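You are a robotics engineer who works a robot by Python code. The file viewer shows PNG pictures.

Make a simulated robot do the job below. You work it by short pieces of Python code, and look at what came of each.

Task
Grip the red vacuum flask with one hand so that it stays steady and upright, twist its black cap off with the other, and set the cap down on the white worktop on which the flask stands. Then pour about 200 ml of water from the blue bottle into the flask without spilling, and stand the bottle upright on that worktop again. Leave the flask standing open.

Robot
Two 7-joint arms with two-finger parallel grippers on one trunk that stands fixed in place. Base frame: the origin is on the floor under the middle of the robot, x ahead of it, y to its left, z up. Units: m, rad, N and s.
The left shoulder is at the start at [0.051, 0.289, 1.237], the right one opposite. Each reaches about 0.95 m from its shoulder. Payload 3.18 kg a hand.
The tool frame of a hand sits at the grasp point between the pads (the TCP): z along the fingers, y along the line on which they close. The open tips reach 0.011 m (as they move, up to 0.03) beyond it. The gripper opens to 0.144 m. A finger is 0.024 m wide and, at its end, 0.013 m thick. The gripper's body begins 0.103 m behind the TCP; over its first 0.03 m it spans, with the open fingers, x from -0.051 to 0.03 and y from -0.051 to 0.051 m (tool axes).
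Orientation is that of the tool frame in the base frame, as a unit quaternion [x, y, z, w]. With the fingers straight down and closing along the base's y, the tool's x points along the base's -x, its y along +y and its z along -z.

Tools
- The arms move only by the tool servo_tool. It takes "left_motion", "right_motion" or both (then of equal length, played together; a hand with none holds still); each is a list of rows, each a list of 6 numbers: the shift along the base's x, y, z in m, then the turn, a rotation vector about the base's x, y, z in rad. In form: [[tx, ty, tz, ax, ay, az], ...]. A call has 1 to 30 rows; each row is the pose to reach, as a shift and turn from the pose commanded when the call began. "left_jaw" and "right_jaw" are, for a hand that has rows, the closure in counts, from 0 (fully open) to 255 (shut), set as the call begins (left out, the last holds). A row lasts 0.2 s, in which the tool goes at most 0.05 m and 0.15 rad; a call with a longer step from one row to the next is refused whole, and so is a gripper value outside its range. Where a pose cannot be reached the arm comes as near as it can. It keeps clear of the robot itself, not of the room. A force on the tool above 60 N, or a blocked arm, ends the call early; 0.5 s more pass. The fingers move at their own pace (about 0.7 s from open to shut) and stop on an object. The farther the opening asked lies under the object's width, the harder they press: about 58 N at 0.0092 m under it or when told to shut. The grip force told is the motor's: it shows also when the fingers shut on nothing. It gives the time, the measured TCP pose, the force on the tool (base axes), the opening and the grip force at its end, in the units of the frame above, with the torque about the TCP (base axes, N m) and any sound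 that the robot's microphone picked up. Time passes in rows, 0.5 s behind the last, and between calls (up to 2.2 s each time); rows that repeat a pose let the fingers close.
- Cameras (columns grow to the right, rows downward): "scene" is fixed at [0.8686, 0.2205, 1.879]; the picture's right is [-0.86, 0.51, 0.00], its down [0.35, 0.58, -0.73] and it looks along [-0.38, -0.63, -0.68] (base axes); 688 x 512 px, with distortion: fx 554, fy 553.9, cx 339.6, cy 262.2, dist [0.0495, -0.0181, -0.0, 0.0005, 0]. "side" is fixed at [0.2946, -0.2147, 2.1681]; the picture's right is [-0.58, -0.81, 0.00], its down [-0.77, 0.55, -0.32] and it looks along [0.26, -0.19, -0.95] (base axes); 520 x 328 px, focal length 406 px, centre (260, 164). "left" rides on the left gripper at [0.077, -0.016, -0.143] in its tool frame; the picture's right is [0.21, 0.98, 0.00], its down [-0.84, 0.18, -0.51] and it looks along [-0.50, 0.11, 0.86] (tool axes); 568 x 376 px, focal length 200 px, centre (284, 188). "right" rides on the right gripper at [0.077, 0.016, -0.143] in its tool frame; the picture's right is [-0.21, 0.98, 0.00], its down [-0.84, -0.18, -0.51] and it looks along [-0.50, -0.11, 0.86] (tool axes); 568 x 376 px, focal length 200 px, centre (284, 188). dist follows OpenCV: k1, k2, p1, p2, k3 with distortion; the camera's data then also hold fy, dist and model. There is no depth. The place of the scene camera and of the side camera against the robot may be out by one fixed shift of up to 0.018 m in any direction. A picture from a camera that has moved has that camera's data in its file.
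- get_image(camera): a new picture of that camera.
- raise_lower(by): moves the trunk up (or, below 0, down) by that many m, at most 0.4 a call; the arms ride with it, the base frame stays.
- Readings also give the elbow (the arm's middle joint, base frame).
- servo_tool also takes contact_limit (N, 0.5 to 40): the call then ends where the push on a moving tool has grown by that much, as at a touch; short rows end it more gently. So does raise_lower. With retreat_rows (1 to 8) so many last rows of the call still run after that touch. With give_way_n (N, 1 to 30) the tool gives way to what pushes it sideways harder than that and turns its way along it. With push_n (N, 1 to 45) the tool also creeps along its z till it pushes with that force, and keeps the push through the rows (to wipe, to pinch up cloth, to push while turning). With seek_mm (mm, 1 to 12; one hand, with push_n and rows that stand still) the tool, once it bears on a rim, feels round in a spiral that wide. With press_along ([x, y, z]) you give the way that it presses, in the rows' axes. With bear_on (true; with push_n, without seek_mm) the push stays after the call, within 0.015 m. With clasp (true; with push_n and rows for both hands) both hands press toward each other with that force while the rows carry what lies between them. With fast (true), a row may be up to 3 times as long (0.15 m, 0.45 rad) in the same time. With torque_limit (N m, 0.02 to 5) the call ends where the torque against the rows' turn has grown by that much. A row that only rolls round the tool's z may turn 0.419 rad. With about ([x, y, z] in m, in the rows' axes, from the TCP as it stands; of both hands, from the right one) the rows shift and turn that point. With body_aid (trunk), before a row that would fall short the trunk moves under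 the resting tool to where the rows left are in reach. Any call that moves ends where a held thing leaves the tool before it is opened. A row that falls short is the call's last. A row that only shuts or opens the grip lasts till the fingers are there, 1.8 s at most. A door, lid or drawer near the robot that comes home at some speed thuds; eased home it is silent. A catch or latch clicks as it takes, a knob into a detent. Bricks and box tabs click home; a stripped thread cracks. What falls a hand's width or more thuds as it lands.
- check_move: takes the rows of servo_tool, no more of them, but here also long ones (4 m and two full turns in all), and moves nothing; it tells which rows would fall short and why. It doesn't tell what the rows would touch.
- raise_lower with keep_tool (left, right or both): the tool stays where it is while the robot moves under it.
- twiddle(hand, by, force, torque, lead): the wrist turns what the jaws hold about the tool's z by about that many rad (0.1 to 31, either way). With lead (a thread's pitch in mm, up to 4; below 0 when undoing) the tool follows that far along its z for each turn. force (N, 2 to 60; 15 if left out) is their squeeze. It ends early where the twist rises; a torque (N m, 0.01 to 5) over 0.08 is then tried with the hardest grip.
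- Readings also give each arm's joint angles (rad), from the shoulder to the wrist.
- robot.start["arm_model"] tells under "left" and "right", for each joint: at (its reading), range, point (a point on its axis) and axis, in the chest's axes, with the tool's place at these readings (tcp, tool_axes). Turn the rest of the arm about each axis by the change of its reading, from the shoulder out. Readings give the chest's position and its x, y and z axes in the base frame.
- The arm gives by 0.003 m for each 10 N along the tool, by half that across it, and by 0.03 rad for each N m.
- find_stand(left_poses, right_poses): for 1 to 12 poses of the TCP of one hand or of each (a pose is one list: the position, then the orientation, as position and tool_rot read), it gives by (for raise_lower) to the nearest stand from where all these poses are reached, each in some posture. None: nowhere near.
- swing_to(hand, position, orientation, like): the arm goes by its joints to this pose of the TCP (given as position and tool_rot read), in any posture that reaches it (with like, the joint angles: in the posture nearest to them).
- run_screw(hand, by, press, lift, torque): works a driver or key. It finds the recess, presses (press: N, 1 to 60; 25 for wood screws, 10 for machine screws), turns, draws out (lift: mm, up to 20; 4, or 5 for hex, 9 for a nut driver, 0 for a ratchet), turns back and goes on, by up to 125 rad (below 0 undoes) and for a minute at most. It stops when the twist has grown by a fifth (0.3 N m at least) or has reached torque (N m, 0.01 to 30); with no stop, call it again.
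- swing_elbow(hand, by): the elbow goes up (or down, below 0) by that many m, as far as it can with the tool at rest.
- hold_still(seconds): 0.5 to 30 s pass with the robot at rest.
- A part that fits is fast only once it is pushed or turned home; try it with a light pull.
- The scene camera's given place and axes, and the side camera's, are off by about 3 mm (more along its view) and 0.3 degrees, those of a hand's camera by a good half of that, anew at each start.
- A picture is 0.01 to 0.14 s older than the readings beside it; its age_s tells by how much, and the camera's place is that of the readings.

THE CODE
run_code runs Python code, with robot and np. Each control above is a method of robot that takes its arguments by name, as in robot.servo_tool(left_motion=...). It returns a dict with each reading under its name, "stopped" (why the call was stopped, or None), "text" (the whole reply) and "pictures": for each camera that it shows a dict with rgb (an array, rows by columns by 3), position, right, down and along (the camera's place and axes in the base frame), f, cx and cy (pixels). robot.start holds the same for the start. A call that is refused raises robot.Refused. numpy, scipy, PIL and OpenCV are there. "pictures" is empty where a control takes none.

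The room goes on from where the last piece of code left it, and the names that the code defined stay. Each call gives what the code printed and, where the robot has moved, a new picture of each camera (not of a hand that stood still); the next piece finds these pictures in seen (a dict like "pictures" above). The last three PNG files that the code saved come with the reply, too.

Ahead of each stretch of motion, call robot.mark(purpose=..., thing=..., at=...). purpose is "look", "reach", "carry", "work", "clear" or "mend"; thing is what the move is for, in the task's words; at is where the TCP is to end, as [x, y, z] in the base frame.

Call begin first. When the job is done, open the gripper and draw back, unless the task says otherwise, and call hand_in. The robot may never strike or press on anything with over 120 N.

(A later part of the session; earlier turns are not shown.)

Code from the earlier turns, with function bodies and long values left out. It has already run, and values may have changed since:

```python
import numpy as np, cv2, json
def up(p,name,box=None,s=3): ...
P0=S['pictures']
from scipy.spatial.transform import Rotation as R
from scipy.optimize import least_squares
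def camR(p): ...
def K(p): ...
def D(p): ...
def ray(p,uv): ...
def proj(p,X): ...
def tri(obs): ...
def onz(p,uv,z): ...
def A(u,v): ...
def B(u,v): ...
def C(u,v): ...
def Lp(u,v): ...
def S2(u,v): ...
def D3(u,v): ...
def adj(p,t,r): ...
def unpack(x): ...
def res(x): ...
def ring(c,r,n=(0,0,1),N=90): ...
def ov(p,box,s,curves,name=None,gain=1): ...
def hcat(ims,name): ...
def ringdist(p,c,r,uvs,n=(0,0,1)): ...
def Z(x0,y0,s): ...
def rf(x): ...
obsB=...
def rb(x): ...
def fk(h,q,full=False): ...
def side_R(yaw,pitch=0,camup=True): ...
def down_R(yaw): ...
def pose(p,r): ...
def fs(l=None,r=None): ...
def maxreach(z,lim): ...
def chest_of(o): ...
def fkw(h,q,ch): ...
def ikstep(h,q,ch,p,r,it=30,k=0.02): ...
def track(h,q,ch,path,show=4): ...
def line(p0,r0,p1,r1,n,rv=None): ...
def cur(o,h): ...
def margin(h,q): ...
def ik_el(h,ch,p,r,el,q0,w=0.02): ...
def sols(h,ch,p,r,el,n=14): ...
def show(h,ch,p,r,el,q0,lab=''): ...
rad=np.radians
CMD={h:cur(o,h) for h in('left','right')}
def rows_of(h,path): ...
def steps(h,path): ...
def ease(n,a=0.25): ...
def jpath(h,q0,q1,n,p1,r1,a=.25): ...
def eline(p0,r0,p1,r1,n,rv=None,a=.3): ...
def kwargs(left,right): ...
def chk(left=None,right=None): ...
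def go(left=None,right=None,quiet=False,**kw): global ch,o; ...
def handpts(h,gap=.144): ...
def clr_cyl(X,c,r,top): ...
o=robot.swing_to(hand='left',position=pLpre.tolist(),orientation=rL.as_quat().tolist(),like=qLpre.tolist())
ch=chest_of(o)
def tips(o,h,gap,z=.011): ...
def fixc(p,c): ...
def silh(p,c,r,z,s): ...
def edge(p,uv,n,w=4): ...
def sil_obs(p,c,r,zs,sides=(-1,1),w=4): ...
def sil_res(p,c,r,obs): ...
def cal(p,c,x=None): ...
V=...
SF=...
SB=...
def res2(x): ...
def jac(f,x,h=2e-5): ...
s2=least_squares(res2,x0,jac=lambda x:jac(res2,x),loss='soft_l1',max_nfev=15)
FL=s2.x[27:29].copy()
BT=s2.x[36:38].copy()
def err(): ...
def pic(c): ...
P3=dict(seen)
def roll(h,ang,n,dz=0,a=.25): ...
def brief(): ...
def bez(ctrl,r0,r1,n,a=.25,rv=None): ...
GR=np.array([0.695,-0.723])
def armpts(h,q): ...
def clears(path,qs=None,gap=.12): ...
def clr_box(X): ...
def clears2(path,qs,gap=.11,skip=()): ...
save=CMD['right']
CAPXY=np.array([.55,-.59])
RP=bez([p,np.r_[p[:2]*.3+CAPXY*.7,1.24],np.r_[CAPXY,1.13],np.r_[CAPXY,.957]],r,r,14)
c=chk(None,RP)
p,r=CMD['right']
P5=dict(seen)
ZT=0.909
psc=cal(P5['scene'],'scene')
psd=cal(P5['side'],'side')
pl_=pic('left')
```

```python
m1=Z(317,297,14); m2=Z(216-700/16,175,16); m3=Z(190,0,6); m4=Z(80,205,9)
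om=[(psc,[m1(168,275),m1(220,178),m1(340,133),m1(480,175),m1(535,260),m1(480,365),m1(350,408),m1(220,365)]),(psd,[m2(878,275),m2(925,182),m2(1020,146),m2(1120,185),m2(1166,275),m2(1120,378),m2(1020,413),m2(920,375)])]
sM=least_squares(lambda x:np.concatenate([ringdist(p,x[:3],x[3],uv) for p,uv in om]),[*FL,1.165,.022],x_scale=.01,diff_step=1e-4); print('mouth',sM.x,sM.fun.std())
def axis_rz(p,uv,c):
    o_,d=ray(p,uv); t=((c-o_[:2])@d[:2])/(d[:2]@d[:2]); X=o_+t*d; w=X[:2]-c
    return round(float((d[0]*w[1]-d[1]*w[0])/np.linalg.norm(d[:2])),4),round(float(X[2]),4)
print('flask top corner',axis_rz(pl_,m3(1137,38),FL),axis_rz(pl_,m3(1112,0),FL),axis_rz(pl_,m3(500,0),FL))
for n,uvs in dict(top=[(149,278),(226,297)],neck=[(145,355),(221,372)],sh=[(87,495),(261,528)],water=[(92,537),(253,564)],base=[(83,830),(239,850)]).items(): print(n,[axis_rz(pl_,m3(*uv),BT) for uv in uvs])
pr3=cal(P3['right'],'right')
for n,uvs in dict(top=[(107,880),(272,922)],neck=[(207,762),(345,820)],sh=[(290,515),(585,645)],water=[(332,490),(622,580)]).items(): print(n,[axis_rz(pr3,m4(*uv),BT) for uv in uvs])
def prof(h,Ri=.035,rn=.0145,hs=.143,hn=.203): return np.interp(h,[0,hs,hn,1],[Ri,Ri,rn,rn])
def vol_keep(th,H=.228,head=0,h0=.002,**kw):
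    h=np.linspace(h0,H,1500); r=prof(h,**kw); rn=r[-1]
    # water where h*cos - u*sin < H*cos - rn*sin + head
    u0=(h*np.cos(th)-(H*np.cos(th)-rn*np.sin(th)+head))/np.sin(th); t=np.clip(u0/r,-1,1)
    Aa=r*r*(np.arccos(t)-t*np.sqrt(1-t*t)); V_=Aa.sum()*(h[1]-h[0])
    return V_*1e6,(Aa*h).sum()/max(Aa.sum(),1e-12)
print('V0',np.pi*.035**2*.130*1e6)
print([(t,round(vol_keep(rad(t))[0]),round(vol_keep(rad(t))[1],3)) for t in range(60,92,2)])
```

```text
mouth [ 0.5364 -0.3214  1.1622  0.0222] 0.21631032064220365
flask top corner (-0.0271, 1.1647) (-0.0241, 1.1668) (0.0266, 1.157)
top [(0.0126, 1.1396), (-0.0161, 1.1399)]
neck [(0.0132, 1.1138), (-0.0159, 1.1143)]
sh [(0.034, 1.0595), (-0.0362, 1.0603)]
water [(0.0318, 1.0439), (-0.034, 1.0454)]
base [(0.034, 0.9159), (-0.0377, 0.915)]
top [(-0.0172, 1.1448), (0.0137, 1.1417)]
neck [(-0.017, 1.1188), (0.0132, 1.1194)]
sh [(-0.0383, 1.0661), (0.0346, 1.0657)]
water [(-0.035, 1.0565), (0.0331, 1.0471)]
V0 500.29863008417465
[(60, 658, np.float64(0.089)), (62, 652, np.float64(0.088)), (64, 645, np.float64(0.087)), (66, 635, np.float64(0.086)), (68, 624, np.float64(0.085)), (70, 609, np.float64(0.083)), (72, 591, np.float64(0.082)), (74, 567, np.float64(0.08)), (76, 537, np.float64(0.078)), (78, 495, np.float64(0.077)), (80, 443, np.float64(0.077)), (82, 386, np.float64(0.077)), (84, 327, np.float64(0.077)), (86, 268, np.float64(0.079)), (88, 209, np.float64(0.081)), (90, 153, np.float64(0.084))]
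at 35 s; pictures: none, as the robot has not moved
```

```python
MO=np.array([.5364,-.3214,1.166])
save=CMD['right']; p,r=save; r=down_R(2.7)
rup=R.from_rotvec(r.apply([0,1,0])*rad(25))*r; print(rup.as_matrix()[:,2])
UP=[(p+[0,0,dz],r) for dz in(0,.008,.028,.058)]+bez([p+[0,0,.058],p+[0,0,.12],p+[.055,0.01,.15]],r,rup,5,a=.2)
chk(None,UP); qs=track('right',o['right_joint angles'],ch,UP,9); print(clears2(UP[4:],qs[4:])); qu=qs[-1]
CMD['right']=UP[-1]
yawB=rad(-27); rB=side_R(yawB,rad(8)); dB=np.array([np.cos(yawB),np.sin(yawB),0])
for back,z in((.14,1.05),(.15,1.06)):
    ppre=np.r_[BT,z]-back*dB
    qp,e=ik_el('right',ch,ppre,rB,np.array([.28,-.56,1.26]),np.array([-.6,2.3,.2,1.8,.3,-1,-.4]))
    print(qp.round(2),clears2(jpath('right',qu,qp,30,ppre,rB),np.linspace(qu,qp,20)))
pG=np.r_[BT,1.002]
ap=line(ppre,rB,pG,rB,8); qs=track('right',qp,ch,ap,8); print(clears2(ap,qs)); qg=qs[-1]
CMD['right']=save
def pourR(phi,sig,th,rG=None):
    rG=rB if rG is None else rG
    d=np.array([np.cos(phi),np.sin(phi),0]); ax=np.cross([0,0,1],d)
    return R.from_rotvec(ax*th)*R.from_rotvec([0,0,phi-np.pi/2+sig-yawB])*rG
for phi,sig in((100,0),(110,0),(120,0),(130,0),(110,-15),(120,-15),(100,25)):
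    d=np.array([np.cos(rad(phi)),np.sin(rad(phi)),0])
    pa=MO-.15*d+[0,0,-.03]; pb=MO-.145*d+[0,0,.012]
    path=line(pG,rB,pG+[0,0,.1],rB,4)+line(pG+[0,0,.1],rB,pa,pourR(rad(phi),rad(sig),rad(30)),16)+line(pa,pourR(rad(phi),rad(sig),rad(30)),pb,pourR(rad(phi),rad(sig),rad(86)),10)
    print(phi,sig); track('right',qg,ch,path,10)
```

```text
[ 0.3821 -0.1806 -0.9063]
right 9 steps [0.03  0.109]
every row is in reach
r 8 [-0.1   2.06  0.56  1.61 -1.9   1.67  0.24] e0.000 el [ 0.18 -0.6   1.26] wr [ 0.51 -0.53  1.32]
{'flask': 0.136, 'blue': 0.195, 'green': 0.056, 'cap': 0.018, 'table': 0.075, 'wall': 0.227, 'mach': 0.026, 'shelf': 0.158}
[-0.39  2.27  0.2   1.88  0.49 -1.14 -0.6 ] {'flask': 0.045, 'blue': 0.057, 'green': 0.048, 'cap': 0.043, 'table': 0.105, 'wall': 0.15, 'mach': 0.052, 'shelf': 0.161}
[-0.34  2.26  0.19  1.92  0.51 -1.15 -0.62] {'flask': 0.042, 'blue': 0.066, 'green': 0.048, 'cap': 0.052, 'table': 0.115, 'wall': 0.159, 'mach': 0.052, 'shelf': 0.161}
r 7 [-0.85  2.38  0.45  1.24  0.33 -0.77 -0.63] e0.000 el [ 0.35 -0.53  1.19] wr [ 0.65 -0.53  1.04]
{'flask': 0.049, 'blue': 0.018, 'green': 0.03, 'cap': 0.032, 'table': 0.057, 'wall': 0.017, 'mach': 0.07, 'shelf': 0.299}
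100 0
r 9 [-0.24  2.07  0.27  1.83  0.3  -0.78 -1.14] e0.000 el [ 0.21 -0.61  1.24] wr [ 0.51 -0.51  1.14]
r 19 [ 0.88  2.15 -0.67  2.42  0.   -0.42 -1.47] e0.000 el [ 0.01 -0.6   1.25] wr [ 0.31 -0.5   1.17]
r 29 [ 0.68  2.34 -0.54  2.46 -0.22 -0.67 -1.91] e0.000 el [ 0.02 -0.56  1.32] wr [ 0.31 -0.47  1.18]
110 0
r 9 [-0.26  2.05  0.29  1.79  0.19 -0.67 -1.13] e0.000 el [ 0.21 -0.61  1.23] wr [ 0.52 -0.53  1.14]
r 19 [ 0.91  2.02 -0.68  2.26 -0.22 -0.13 -1.5 ] e0.000 el [ 0.03 -0.63  1.22] wr [ 0.35 -0.53  1.17]
r 29 [ 0.74  2.17 -0.55  2.31 -0.57 -0.4  -1.86] e0.000 el [ 0.03 -0.6   1.27] wr [ 0.34 -0.51  1.18]
120 0
r 9 [-0.3   2.02  0.33  1.75  0.07 -0.57 -1.11] e0.000 el [ 0.21 -0.61  1.22] wr [ 0.53 -0.54  1.13]
r 19 [ 0.93  1.87 -0.64  2.1  -0.36  0.16 -1.59] e0.000 el [ 0.06 -0.64  1.18] wr [ 0.39 -0.56  1.17]
r 29 [ 0.96  1.88 -0.62  2.16 -0.85 -0.02 -1.95] e0.000 el [ 0.05 -0.64  1.18] wr [ 0.38 -0.54  1.18]
130 0
r 9 [-0.35  2.    0.39  1.7  -0.05 -0.47 -1.08] e0.000 el [ 0.21 -0.62  1.21] wr [ 0.53 -0.55  1.13]
r 19 [ 0.78  1.71 -0.44  1.93 -0.47  0.44 -1.71] e0.000 el [ 0.1  -0.65  1.14] wr [ 0.43 -0.58  1.17]
r 29 [ 1.17  1.68 -0.73  2.   -0.63  0.3  -2.44] e0.000 el [ 0.1  -0.65  1.12] wr [ 0.42 -0.57  1.18]
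110 -15
r 9 [-0.32  2.08  0.34  1.82  0.26 -0.86 -1.05] e0.000 el [ 0.22 -0.6   1.23] wr [ 0.53 -0.5   1.13]
r 19 [ 0.76  2.01 -0.6   2.42 -0.07 -0.69 -1.33] e0.000 el [ 0.05 -0.63  1.23] wr [ 0.34 -0.48  1.13]
r 29 [ 0.69  2.04 -0.64  2.35 -0.68 -0.81 -1.69] e0.000 el [ 0.06 -0.62  1.24] wr [ 0.35 -0.5   1.12]
120 -15
r 9 [-0.35  2.06  0.36  1.78  0.16 -0.76 -1.04] e0.000 el [ 0.22 -0.61  1.23] wr [ 0.53 -0.52  1.13]
r 19 [ 0.83  1.91 -0.63  2.28 -0.32 -0.39 -1.33] e0.000 el [ 0.06 -0.64  1.19] wr [ 0.37 -0.51  1.13]
r 29 [ 0.93  1.84 -0.76  2.2  -1.12 -0.48 -1.53] e0.000 el [ 0.07 -0.65  1.17] wr [ 0.38 -0.53  1.12]
100 25
r 9 [-0.14  2.05  0.18  1.77  0.19 -0.45 -1.25] e0.000 el [ 0.19 -0.61  1.24] wr [ 0.51 -0.55  1.15]
r 19 [ 0.82  2.14 -0.58  2.08 -0.21  0.43 -1.72] e0.000 el [ 0.02 -0.61  1.26] wr [ 0.35 -0.58  1.22]
r 28 [ 0.61  2.57 -0.39  2.23 -0.55  0.09 -1.65] e0.003 el [ 0.02 -0.5   1.38] wr [ 0.34 -0.49  1.28]
r 29 [ 0.59  2.57 -0.38  2.25 -0.6   0.03 -1.61] e0.024 el [ 0.02 -0.5   1.38] wr [ 0.34 -0.48  1.27]
at 35 s; pictures: scene, side
```

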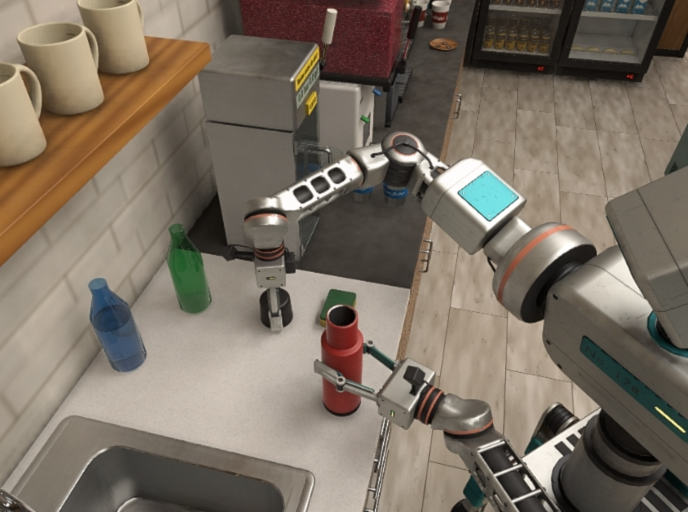

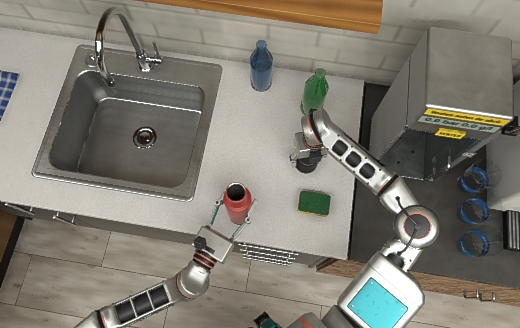

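```python
CMD['right']=(np.array([.55,-.59,.9424]),down_R(2.7)); p,r=CMD['right']
UP=[(p+[0,0,dz],r) for dz in(0,.008,.028,.058)]+bez([p+[0,0,.058],p+[0,0,.12],p+[.055,0.01,.15]],r,rup,5,a=.2)
robot.mark(purpose='clear',thing='black cap',at=UP[-1][0].tolist())
go(None,UP,right_jaw=64,quiet=True); brief()
assert not o['stopped']
ppre=np.r_[BT,1.05]-.14*dB
qp,e=ik_el('right',ch,ppre,rB,np.array([.28,-.56,1.26]),np.array([-.6,2.3,.2,1.8,.3,-1,-.4]))
cl=clears2(jpath('right',o['right_joint angles'],qp,30,ppre,rB),np.linspace(o['right_joint angles'],qp,20)); print(cl)
assert min(cl.values())>.03
robot.mark(purpose='reach',thing='blue bottle',at=pG.tolist())
o=robot.swing_to(hand='right',position=ppre.tolist(),orientation=rB.as_quat().tolist(),like=qp.tolist()); ch=chest_of(o); CMD['right']=(ppre,rB); brief(); err()
```

```text
t 37.8 stopped None []
  left [0.5379, -0.3256, 1.0495] F [0.0, -0.2, -1.6] T [-0.03, -0.01, -0.03] gap 0.0707 58.1 q [1.834, -0.061, -1.705, 1.693, 0.007, -0.735, -1.143] el [0.46, 0.237, 1.0962]
  right [0.6044, -0.5804, 1.093] F [0.0, 0.2, -0.5] T [-0.01, 0.0, -0.03] gap 0.108 0.1 q [-0.145, 2.018, 0.649, 1.618, -1.967, 1.731, 0.216] el [0.1865, -0.6121, 1.2431]
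{'flask': 0.044, 'blue': 0.057, 'green': 0.048, 'cap': 0.043, 'table': 0.105, 'wall': 0.15, 'mach': 0.047, 'shelf': 0.161}
t 42.4 stopped None []
  left [0.5379, -0.3257, 1.0495] F [-1.9, -0.2, 0.3] T [0.01, 0.01, 0.01] gap 0.0707 57.3 q [1.827, -0.061, -1.707, 1.691, 0.002, -0.733, -1.143] el [0.4588, 0.2356, 1.0957]
  right [0.7474, -0.5786, 1.0484] F [-0.2, -0.9, -0.2] T [0.02, -0.02, -0.03] gap 0.108 0.0 q [-0.382, 2.271, 0.199, 1.883, 0.483, -1.134, -0.593] el [0.2606, -0.563, 1.2683]
left err [ 0.0006 -0.0016 -0.0005] [-0.0004  0.002   0.0012]
right err [-0.0007 -0.0013 -0.0016] [ 0.0028 -0.0006  0.0003]
at 42 s; pictures: scene, right, side
```

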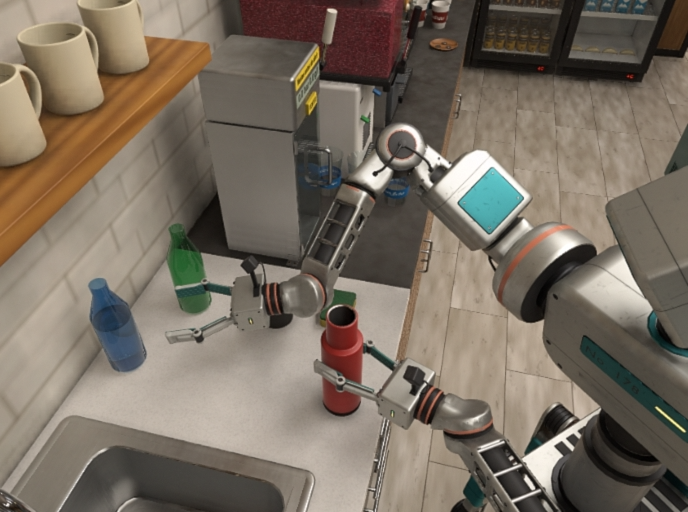

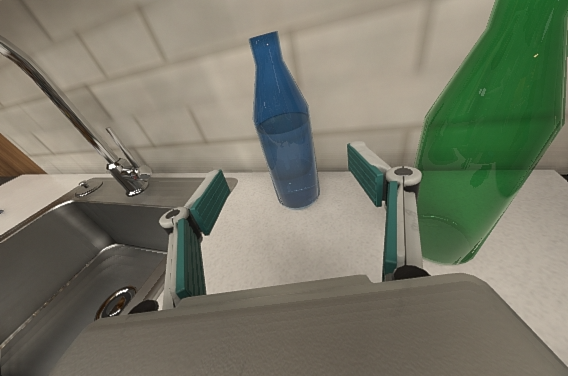

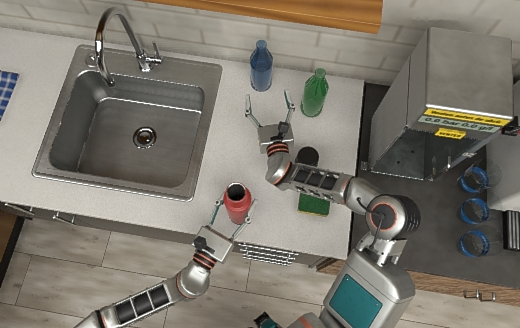

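```python
P6=dict(seen); o6=o
pr6=cal(P6['right'],'right')
rb_=[ring([*BT,z],r) for z,r in((ZT,.0365),(1.0436,.0347),(1.06,.0365),(1.114,.0153),(1.1396,.0153))]
hcat([ov(pr6,(235,20,335,220),6,[]),ov(pr6,(235,20,335,220),6,rb_)],'a.png')
hcat([ov(pr6,(180,160,240,240),10,[tips(o,'right',.108,.0185)]),ov(pr6,(335,135,395,215),10,[tips(o,'right',.108,.0185)])],'b.png')
```

```text
at 42 s; pictures: a.png, b.png
```

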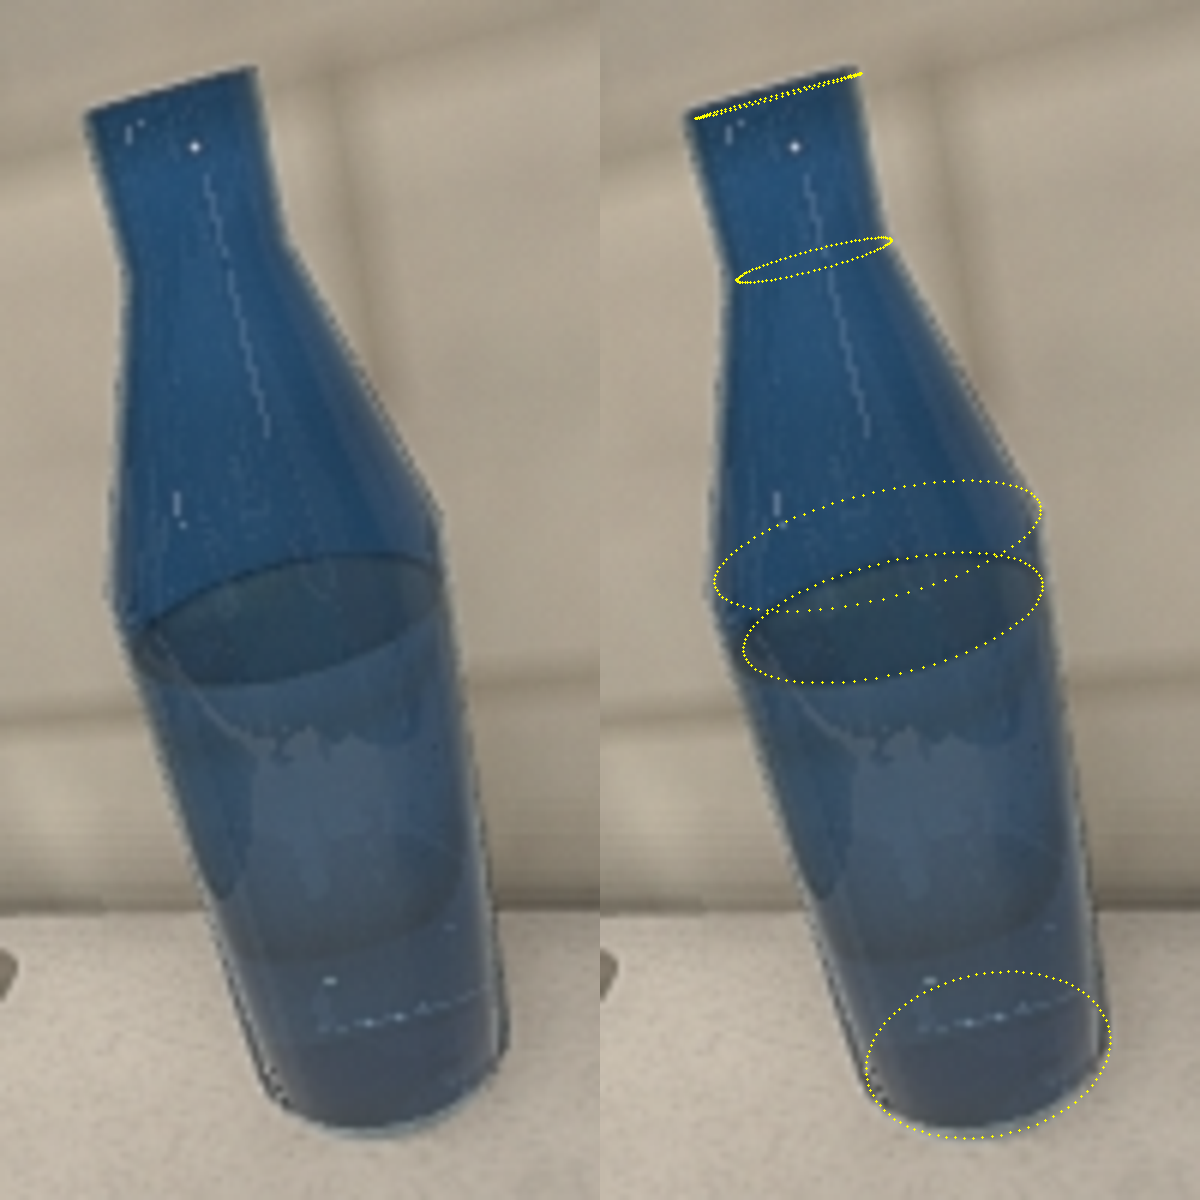

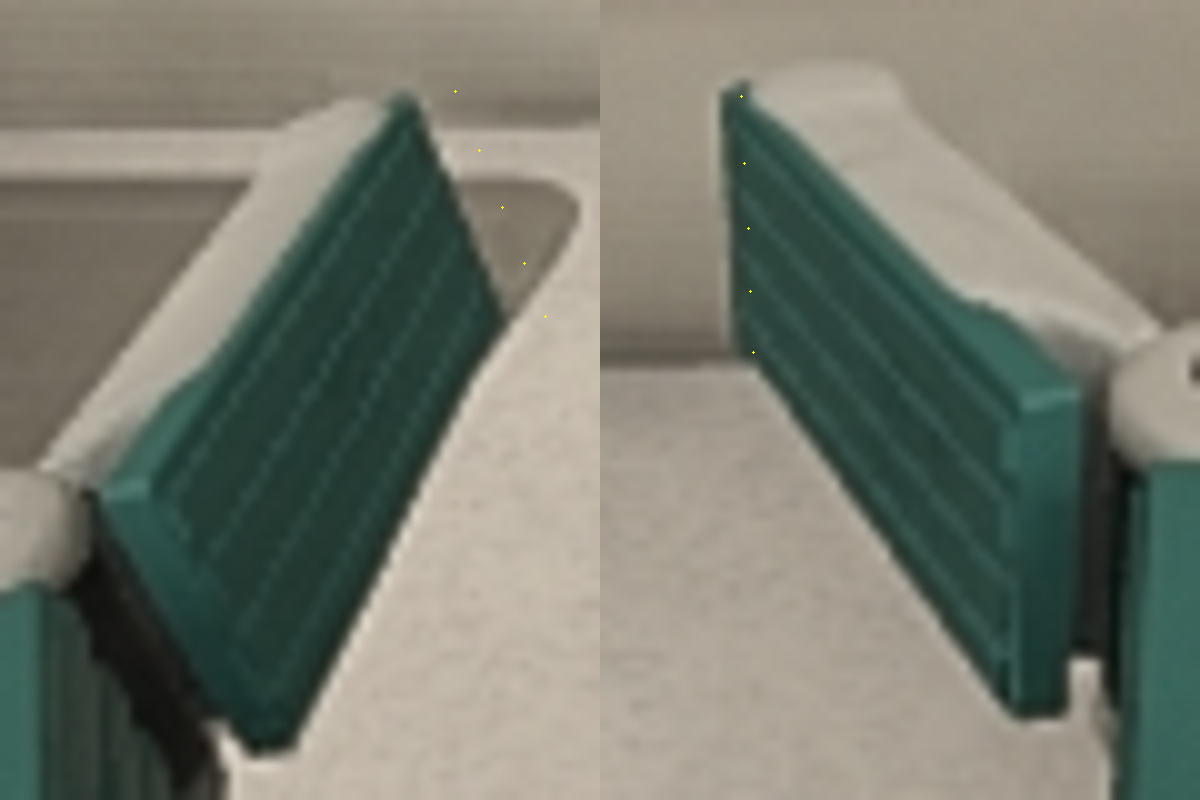

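```python
n1=Z(235,20,6); n2=Z(180,160,10); n3=Z(335-60,135,10)
V['r6']=(P6['right'],'right'); V['r3']=(P3['right'],'right'); V['l3']=(P3['left'],'left')
oR6=cur(o6,'right')
TIP2=[((1,-1),n2(416,95)),((-1,-1),n2(505,320)),((1,1),n3(720,93)),((-1,1),n3(731,350))]
obsB['base']=obsB['base'][:3]+[('r6',[n1(280,1103),n1(320,1128),n1(375,1136),n1(440,1122),n1(490,1085),n1(510,1035)])]
obsB['water']=obsB['water'][:2]+[('r6',[n1(136,652),n1(165,680),n1(220,687),n1(320,668),n1(410,625),n1(441,585),n1(415,560),n1(350,552),n1(260,570),n1(170,612)])]
obsB['top']=obsB['top'][:3]+[('r6',[n1(130,98),n1(210,77)])]
SB['r6']=sil_obs(pr6,BT+[.0008,.0015],.0365,np.linspace(.93,1.05,7),w=2.5)
SB['l3']=sil_obs(cal(P3['left'],'left'),BT,.0365,[.93,.97,1.0,1.04],w=2.5)
SB['r3']=sil_obs(cal(P3['right'],'right'),BT,.0365,[.96,1.0,1.04],w=2.5)
SF['l3']=sil_obs(cal(P3['left'],'left'),FL,.037,[.97,1.0,1.03,1.09],w=4)
def res3(x):
    p=cal(P6['right'],'right',x)
    return np.r_[res2(x[:-2]),np.concatenate([(proj(p,oR6[0]+oR6[1].apply([sx*x[46],sy*x[-2]/2,x[-1]]))[0]-uv)/.4 for (sx,sy),uv in TIP2]),(x[-2]-.108)/.001,(x[-1]-.018)/.002]
s3=least_squares(res3,np.r_[s2.x,.108,.018],jac=lambda x:jac(res3,x),loss='soft_l1',max_nfev=12); XC=s3.x[:27]
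print(s3.cost,len(s3.fun),XC[:3]);print(XC[3:].reshape(4,6)); print('F',s3.x[27:36]);print('B',s3.x[36:45]);print(s3.x[45:47],s3.x[-2:],s3.fun[-10:])
BT=s3.x[36:38].copy(); pr6=cal(P6['right'],'right')
for n,uvs in dict(top=[(85,111),(257,66)],neck=[(126,272),(289,240)],sh=[(106,600),(441,515)]).items(): print(n,[axis_rz(pr6,n1(*uv),BT) for uv in uvs])
om=[(cal(P5['scene'],'scene'),om[0][1]),(cal(P5['side'],'side'),om[1][1])]
sM=least_squares(lambda x:np.concatenate([ringdist(p,x[:3],x[3],uv) for p,uv in om]),[*FL,1.165,.022],x_scale=.01,diff_step=1e-4); print('mouth',sM.x,sM.fun.std())
```

```text
69.87050101742622 347 [-0.0076 -0.0048 -0.0057]
[[-0.0006 -0.0034 -0.0015  0.0005 -0.0016  0.0003]
 [ 0.0001  0.0024  0.001   0.0002  0.0019 -0.0015]
 [ 0.002   0.      0.0065 -0.0019 -0.0064  0.0023]
 [ 0.0006 -0.0016  0.0004 -0.0016  0.0015  0.0006]]
F [ 0.5361 -0.3214  0.9135  0.0383  1.1097  0.0369  1.1702  0.0331  0.0371]
B [ 0.8717 -0.6414  0.9122  0.0361  1.0426  0.0347  1.1386  0.0152  0.036 ]
[0.0084 0.0118] [0.1076 0.0188] [-0.0311  0.1385  1.0122  0.1218  0.0242 -0.2387  1.0212 -0.0688 -0.4012  0.3999]
top [(0.0149, 1.1388), (-0.0162, 1.1384)]
neck [(0.0151, 1.1139), (-0.0161, 1.1121)]
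sh [(0.0374, 1.0571), (-0.0371, 1.0572)]
mouth [ 0.536  -0.3215  1.1616  0.0222] 0.22290281089447347
at 42 s; pictures: none, as the robot has not moved
```

```python
pG=np.r_[BT,1.002]+[.0004,.0003,0]
RP=eline(*CMD['right'],pG,rB,9); c=chk(None,RP); assert 'every row' in c['text']
robot.mark(purpose='reach',thing='blue bottle',at=pG.tolist())
go(None,RP+[RP[-1]]*2,quiet=True); brief(); err(); print([ (k,v) for k,v in o.items() if 'mean' in k])
pr7=pic('right'); ob=sil_obs(pr7,BT,.0365,np.linspace(.96,1.05,6),w=5); print(sil_res(pr7,BT,.0365,ob))
p,r=cur(o,'right'); print('bottle in tool',r.inv().apply(np.r_[BT,p[2]]-p))
```

```text
right 9 steps [0.023 0.   ]
every row is in reach
t 44.7 stopped None []
  left [0.5378, -0.3255, 1.0495] F [0.9, 1.2, -0.3] T [0.01, -0.01, 0.01] gap 0.0707 58.0 q [1.826, -0.061, -1.707, 1.689, 0.0, -0.731, -1.141] el [0.4588, 0.2356, 1.0957]
  right [0.8719, -0.6423, 1.003] F [0.1, 0.0, 0.3] T [0.01, 0.04, -0.02] gap 0.108 0.1 q [-0.838, 2.402, 0.398, 1.246, 0.325, -0.759, -0.588] el [0.3558, -0.5277, 1.1994]
left err [ 0.0005 -0.0014 -0.0005] [-0.0004  0.002   0.0012]
right err [-0.0002 -0.0012  0.001 ] [ 0.0042 -0.0009  0.0016]
[('left_mean force', [-0.33, -0.03, 0.06]), ('right_mean force', [0.45, -0.24, -0.31])]
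[-0.3 -0.6  2.5 -4.  -0.2  0.1  0.4  1.3  1.7  2.5  3.7  1.2]
bottle in tool [-0.0001 -0.0007 -0.0006]
at 45 s; pictures: scene, right, side
```

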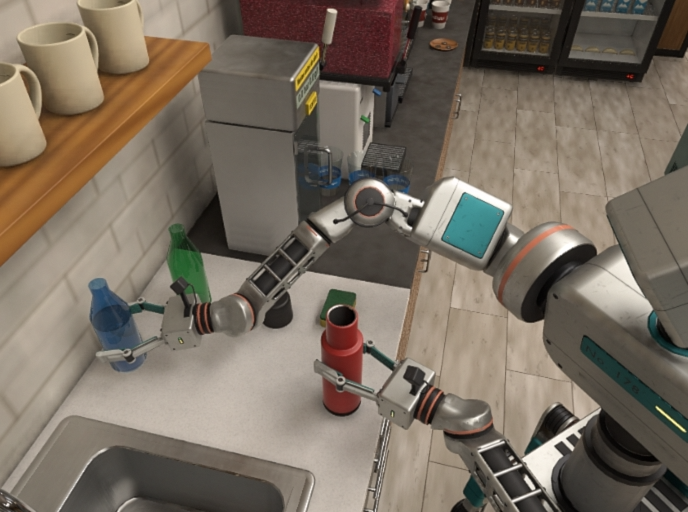

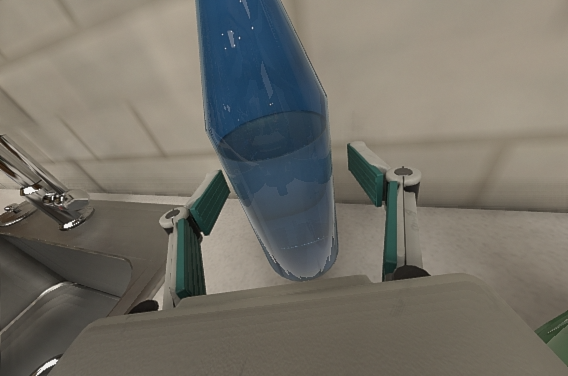

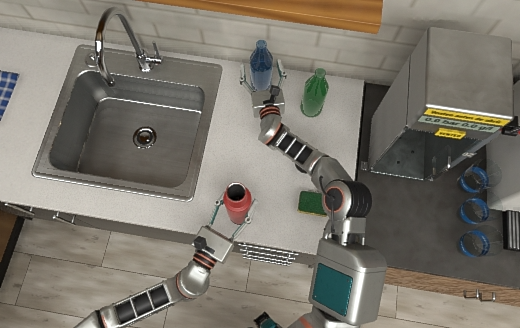

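```python
P7=dict(seen); o7=o
go(None,[CMD['right']]*2,right_jaw=141,quiet=True); brief(); err()
pr8=pic('right'); o8=o
rb_=[ring([*BT,z],r) for z,r in((.912,.0365),(1.0426,.035),(1.057,.0368),(1.113,.0153),(1.1386,.0153))]
hcat([ov(pr8,(180,0,380,290),4,[]),ov(pr8,(180,0,380,290),4,rb_)],'a.png')
```

```text
t 45.9 stopped None []
  left [0.5378, -0.3255, 1.0495] F [-0.4, 0.3, 0.4] T [0.01, 0.0, -0.02] gap 0.0707 58.2 q [1.826, -0.061, -1.707, 1.689, 0.0, -0.731, -1.141] el [0.4588, 0.2356, 1.0957]
  right [0.872, -0.6421, 1.0029] F [0.0, 0.4, 0.6] T [-0.01, 0.01, 0.05] gap 0.0705 33.8 q [-0.838, 2.402, 0.398, 1.246, 0.325, -0.759, -0.59] el [0.3558, -0.5277, 1.1994]
left err [ 0.0005 -0.0014 -0.0005] [-0.0004  0.002   0.0012]
right err [-0.0001 -0.001   0.0009] [ 0.0042 -0.0009  0.0016]
at 46 s; pictures: scene, right, side, a.png
```

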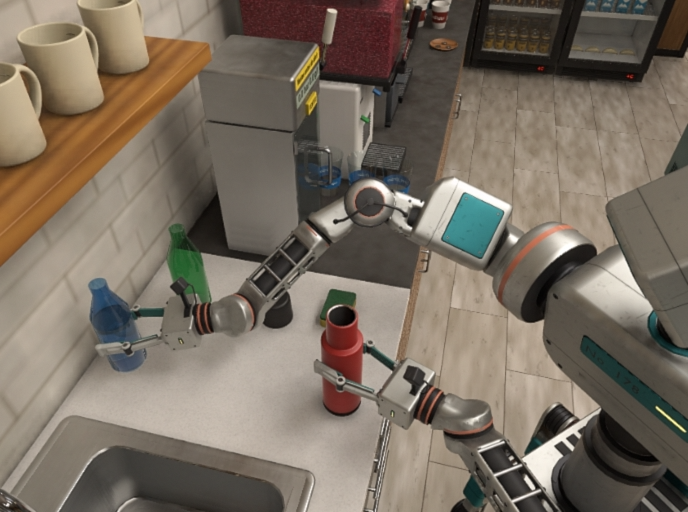

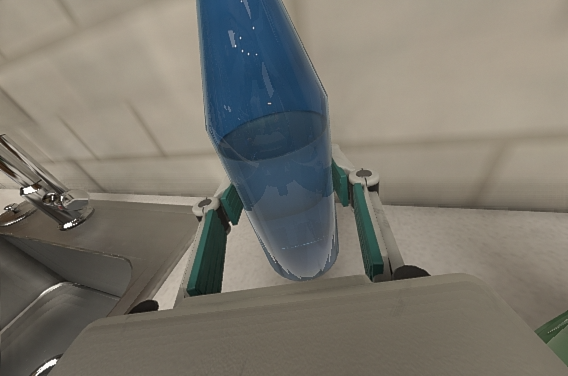

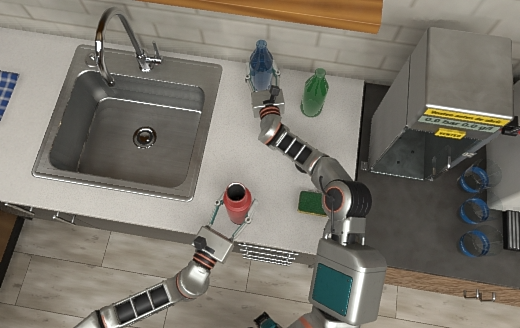

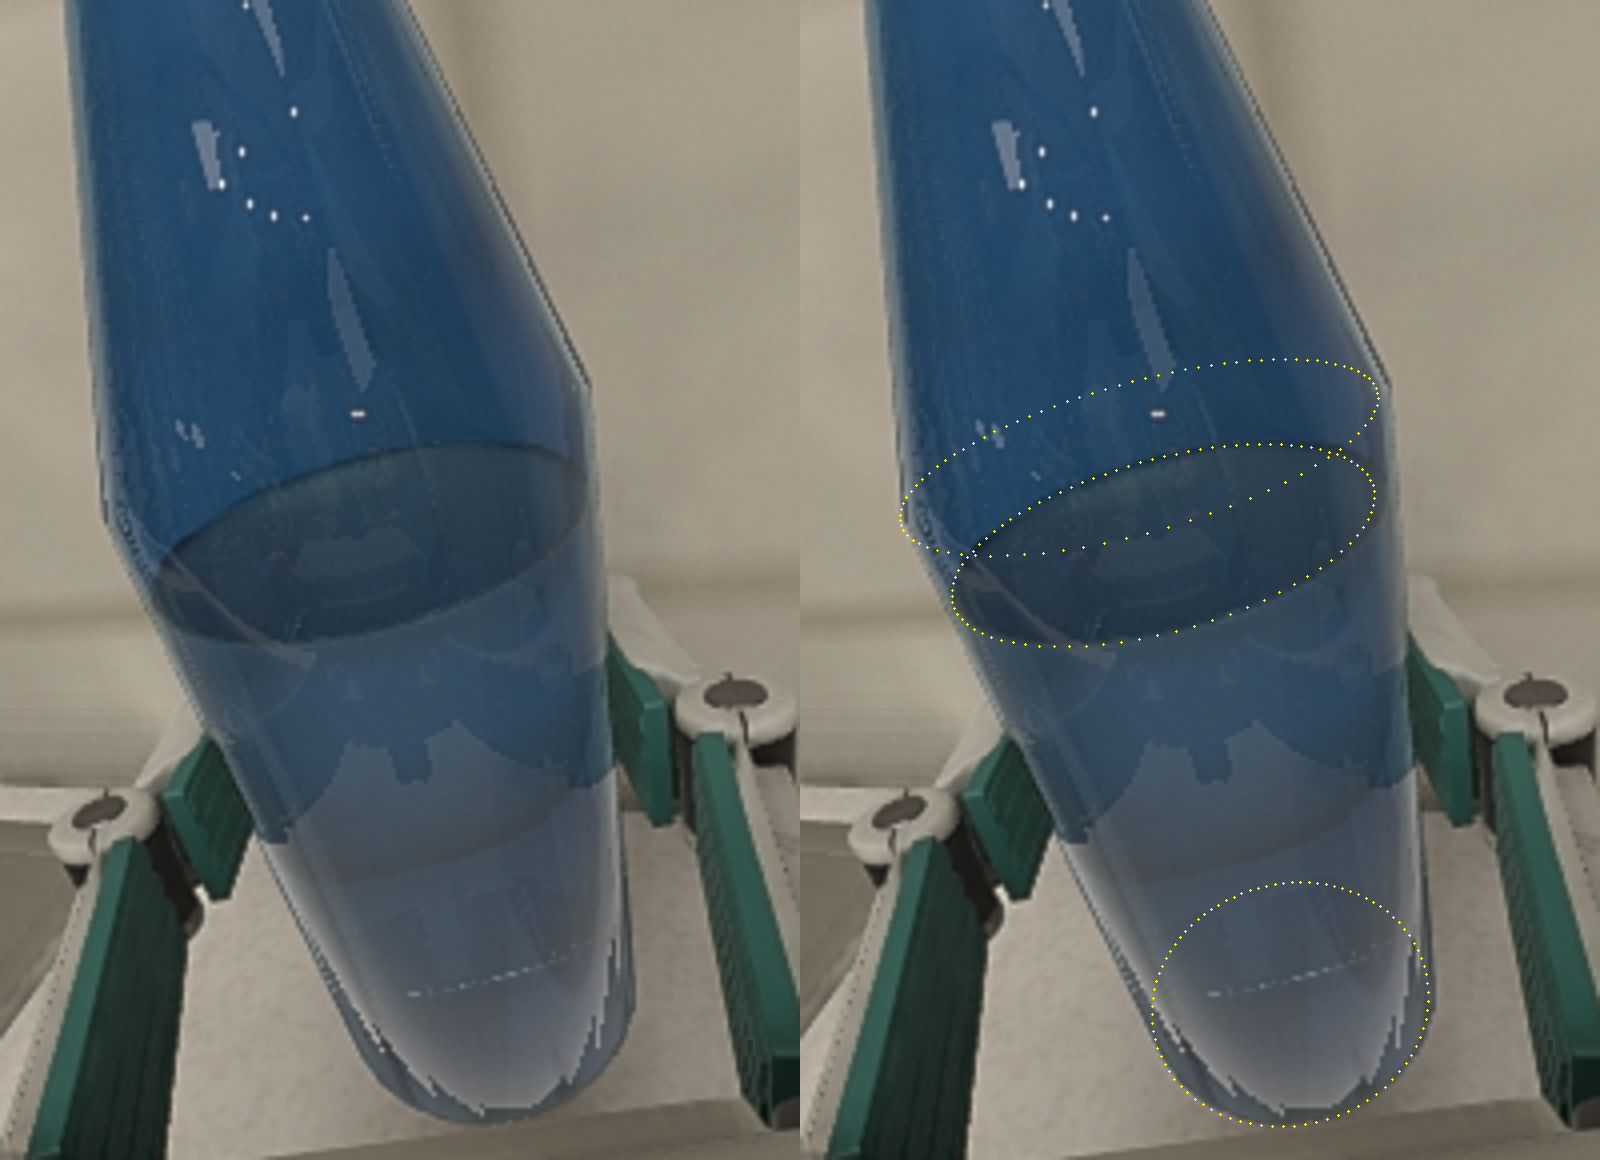

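```python
pg_,rg_=cur(o,'right'); aT=rg_.inv().apply([0,0,1.]); cT=np.array([0,0,-.0006]); hM=1.1386-pg_[2]; hB=.910-pg_[2]; GRASP=CMD['right']
prof_out=[(hB,.037),(1.057-pg_[2],.037),(1.113-pg_[2],.0155),(hM,.0155)]
def brings(p,r,N=60): return [ring(p+r.apply(cT+aT*h),rr_,r.apply(aT),N) for h,rr_ in prof_out]
def bpts(p,r):
    hs=np.linspace(hB,hM,24); rs=np.interp(hs,*np.array(prof_out).T)
    return np.concatenate([ring(p+r.apply(cT+aT*h),x,r.apply(aT),24) for h,x in zip(hs,rs)])
def lip(p,r):
    a_=r.apply(aT); dn=np.array([0,0,-1.])+a_*a_[2]; dn/=np.linalg.norm(dn)
    return p+r.apply(cT+aT*hM)+dn*.0148,np.degrees(np.arccos(a_[2]))
PHI=rad(113); SIG=rad(-12); dP=np.array([np.cos(PHI),np.sin(PHI),0]); eP=np.cross([0,0,1],dP)
def pourpose(th,back,upz):
    r=pourR(PHI,SIG,rad(th),rg_); return MO-back*dP+[0,0,upz]-lip(np.zeros(3),r)[0],r
def smooth(x): x=np.clip(x,0,1); return x*x*(3-2*x)
p55,r55=pourpose(55,.018,.028); print(p55)
p0,r0=CMD['right']
def carry(n=28):
    base=bez([p0,p0+[-.01,.005,.10],p55+[.10,-.06,0],p55],r0,r0,n,a=.35); ss=ease(n,.35); out=[]
    for (p,_),s in zip(base,ss):
        k=smooth((s-.1)/.9); th=rad(55)*smooth((s-.25)/.75)
        rG=R.from_rotvec((rg_*r0.inv()).as_rotvec()*s)*r0
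        out.append((p,R.from_rotvec(eP*th)*R.from_rotvec([0,0,(PHI-np.pi/2+SIG-yawB)*k])*rG))
    return out
RP=carry()
chk(None,RP); qs=track('right',o['right_joint angles'],ch,RP,7); print(clears2(RP,qs,.071,('blue',)))
X=np.concatenate([bpts(*x) for x in RP]); print('bottle vs neck',clr_cyl(X,FL,.027,1.166),'body',clr_cyl(X,FL,.038,1.106),'leftfingers',clr_cyl(X,FL,.065,1.065),'cap',clr_cyl(X,CAPXY,.038,.975),'green',clr_cyl(X,GR,.037,1.14))
PP=[pourpose(t,np.interp(t,[55,75],[.018,.008]),np.interp(t,[55,75],[.028,.014])) for t in(60,65,70,75,80,85,90)]
chk(None,RP[1::2]+PP); q2=track('right',qs[-1],ch,PP,2); print(clears2(PP,q2,.071,('blue',)))
print([round(clr_cyl(bpts(*x),FL,.027,1.166),4) for x in PP])
```

```text
[ 0.5908 -0.448   1.1283]
right 28 steps [0.021 0.12 ]
every row is in reach
r 6 [-0.7   2.33  0.43  1.38  0.42 -0.8  -0.76] e0.000 el [ 0.33 -0.54  1.22] wr [ 0.63 -0.52  1.08]
r 13 [-0.3   1.99  0.32  1.89  0.09 -0.85 -1.02] e0.000 el [ 0.2  -0.62  1.21] wr [ 0.5  -0.5   1.11]
r 20 [ 0.54  1.91 -0.49  2.23 -0.5  -0.64 -1.37] e0.000 el [ 0.09 -0.64  1.2 ] wr [ 0.39 -0.51  1.1 ]
r 27 [ 0.65  2.03 -0.63  2.38 -0.53 -0.71 -1.36] e0.000 el [ 0.06 -0.62  1.24] wr [ 0.34 -0.49  1.11]
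{'flask': 0.046, 'green': 0.05, 'cap': 0.033, 'table': 0.058, 'wall': 0.023, 'mach': 0.046, 'shelf': 0.258}
bottle vs neck 0.016700037040973836 body 0.0412030081182827 leftfingers 0.056605330655985636 cap 0.09185224165734675 green 0.0864877009105233
right 21 steps [0.043 0.235]
every row is in reach
r 1 [ 0.65  2.05 -0.63  2.35 -0.62 -0.72 -1.42] e0.000 el [ 0.06 -0.62  1.24] wr [ 0.35 -0.5   1.11]
r 3 [ 0.64  2.07 -0.61  2.33 -0.7  -0.73 -1.49] e0.000 el [ 0.06 -0.62  1.25] wr [ 0.35 -0.5   1.12]
r 5 [ 0.64  2.1  -0.59  2.3  -0.79 -0.71 -1.54] e0.000 el [ 0.06 -0.61  1.26] wr [ 0.35 -0.51  1.14]
r 6 [ 0.64  2.11 -0.57  2.29 -0.84 -0.71 -1.57] e0.000 el [ 0.05 -0.61  1.26] wr [ 0.36 -0.52  1.14]
{'flask': 0.053, 'green': 0.216, 'cap': 0.108, 'table': 0.141, 'wall': 0.356, 'mach': 0.092, 'shelf': 0.26}
[np.float64(0.015), np.float64(0.0126), np.float64(0.0104), np.float64(0.0083), np.float64(0.0099), np.float64(0.0116), np.float64(0.0133)]
at 46 s; pictures: scene, side
```

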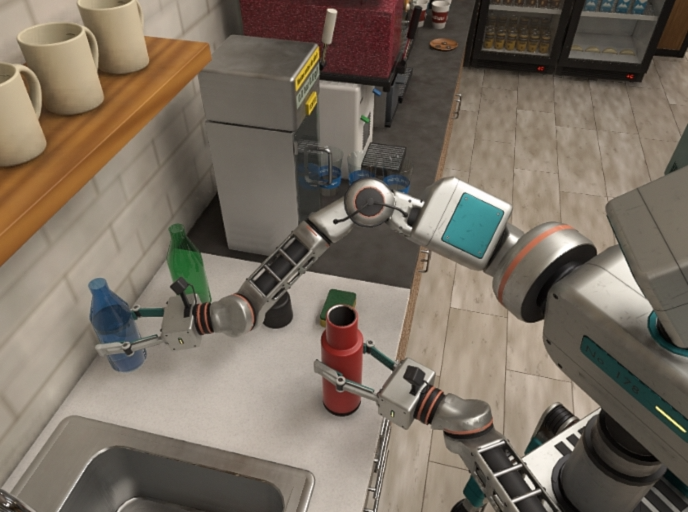

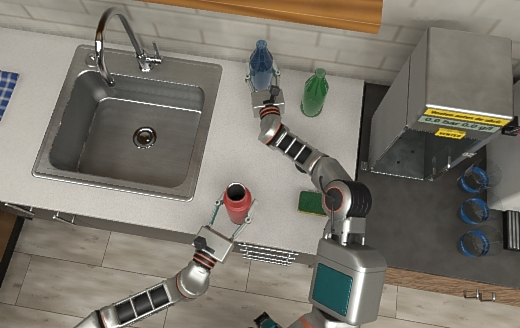

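```python
p55,r55=pourpose(55,.018,.032); RP=carry(30)
robot.mark(purpose='carry',thing='blue bottle',at=p55.tolist())
go(None,RP,right_jaw=147,quiet=True); brief(); err()
def status():
    L,th=lip(*cur(o,'right')); w=L-MO; print('tilt %.2f lip back %.4f side %.4f up %.4f'%(th,-w@dP,w@eP,w[2]),'meanF',o.get('right_mean force'),'L',o.get('left_mean force'))
def views(plain=False):
    b=[] if plain else brings(*cur(o,'right'))+[ring([.536,-.3215,1.162],.0222,N=40)]
    global vs; vs={c:pic(c) for c in('scene','side','right')}
    ov(vs['scene'],(250,240,390,380),8,b,'a.png'); ov(vs['side'],(205,130,320,225),9,b,'b.png'); ov(vs['right'],(130,0,430,300),3,b[:3],'c.png')
status(); views()
```

```text
t 52.5 stopped None []
  left [0.5383, -0.3258, 1.0495] F [-0.1, 0.2, 0.9] T [0.0, -0.02, -0.02] gap 0.0707 57.7 q [1.831, -0.061, -1.707, 1.691, 0.003, -0.733, -1.143] el [0.4588, 0.2356, 1.0957]
  right [0.5907, -0.4478, 1.1322] F [0.5, 0.4, -6.2] T [0.11, 0.0, -0.01] gap 0.0705 56.0 q [0.538, 2.128, -0.567, 2.388, -0.555, -0.803, -1.201] el [0.0715, -0.6047, 1.2707]
left err [ 0.001  -0.0017 -0.0005] [-0.0004  0.002   0.0012]
right err [-0.0001  0.0002 -0.0001] [ 0.006  0.001 -0.006]
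tilt 54.66 lip back 0.0182 side -0.0006 up 0.0326 meanF None L None
at 52 s; pictures: scene, right, left, side, a.png, b.png, c.png
```

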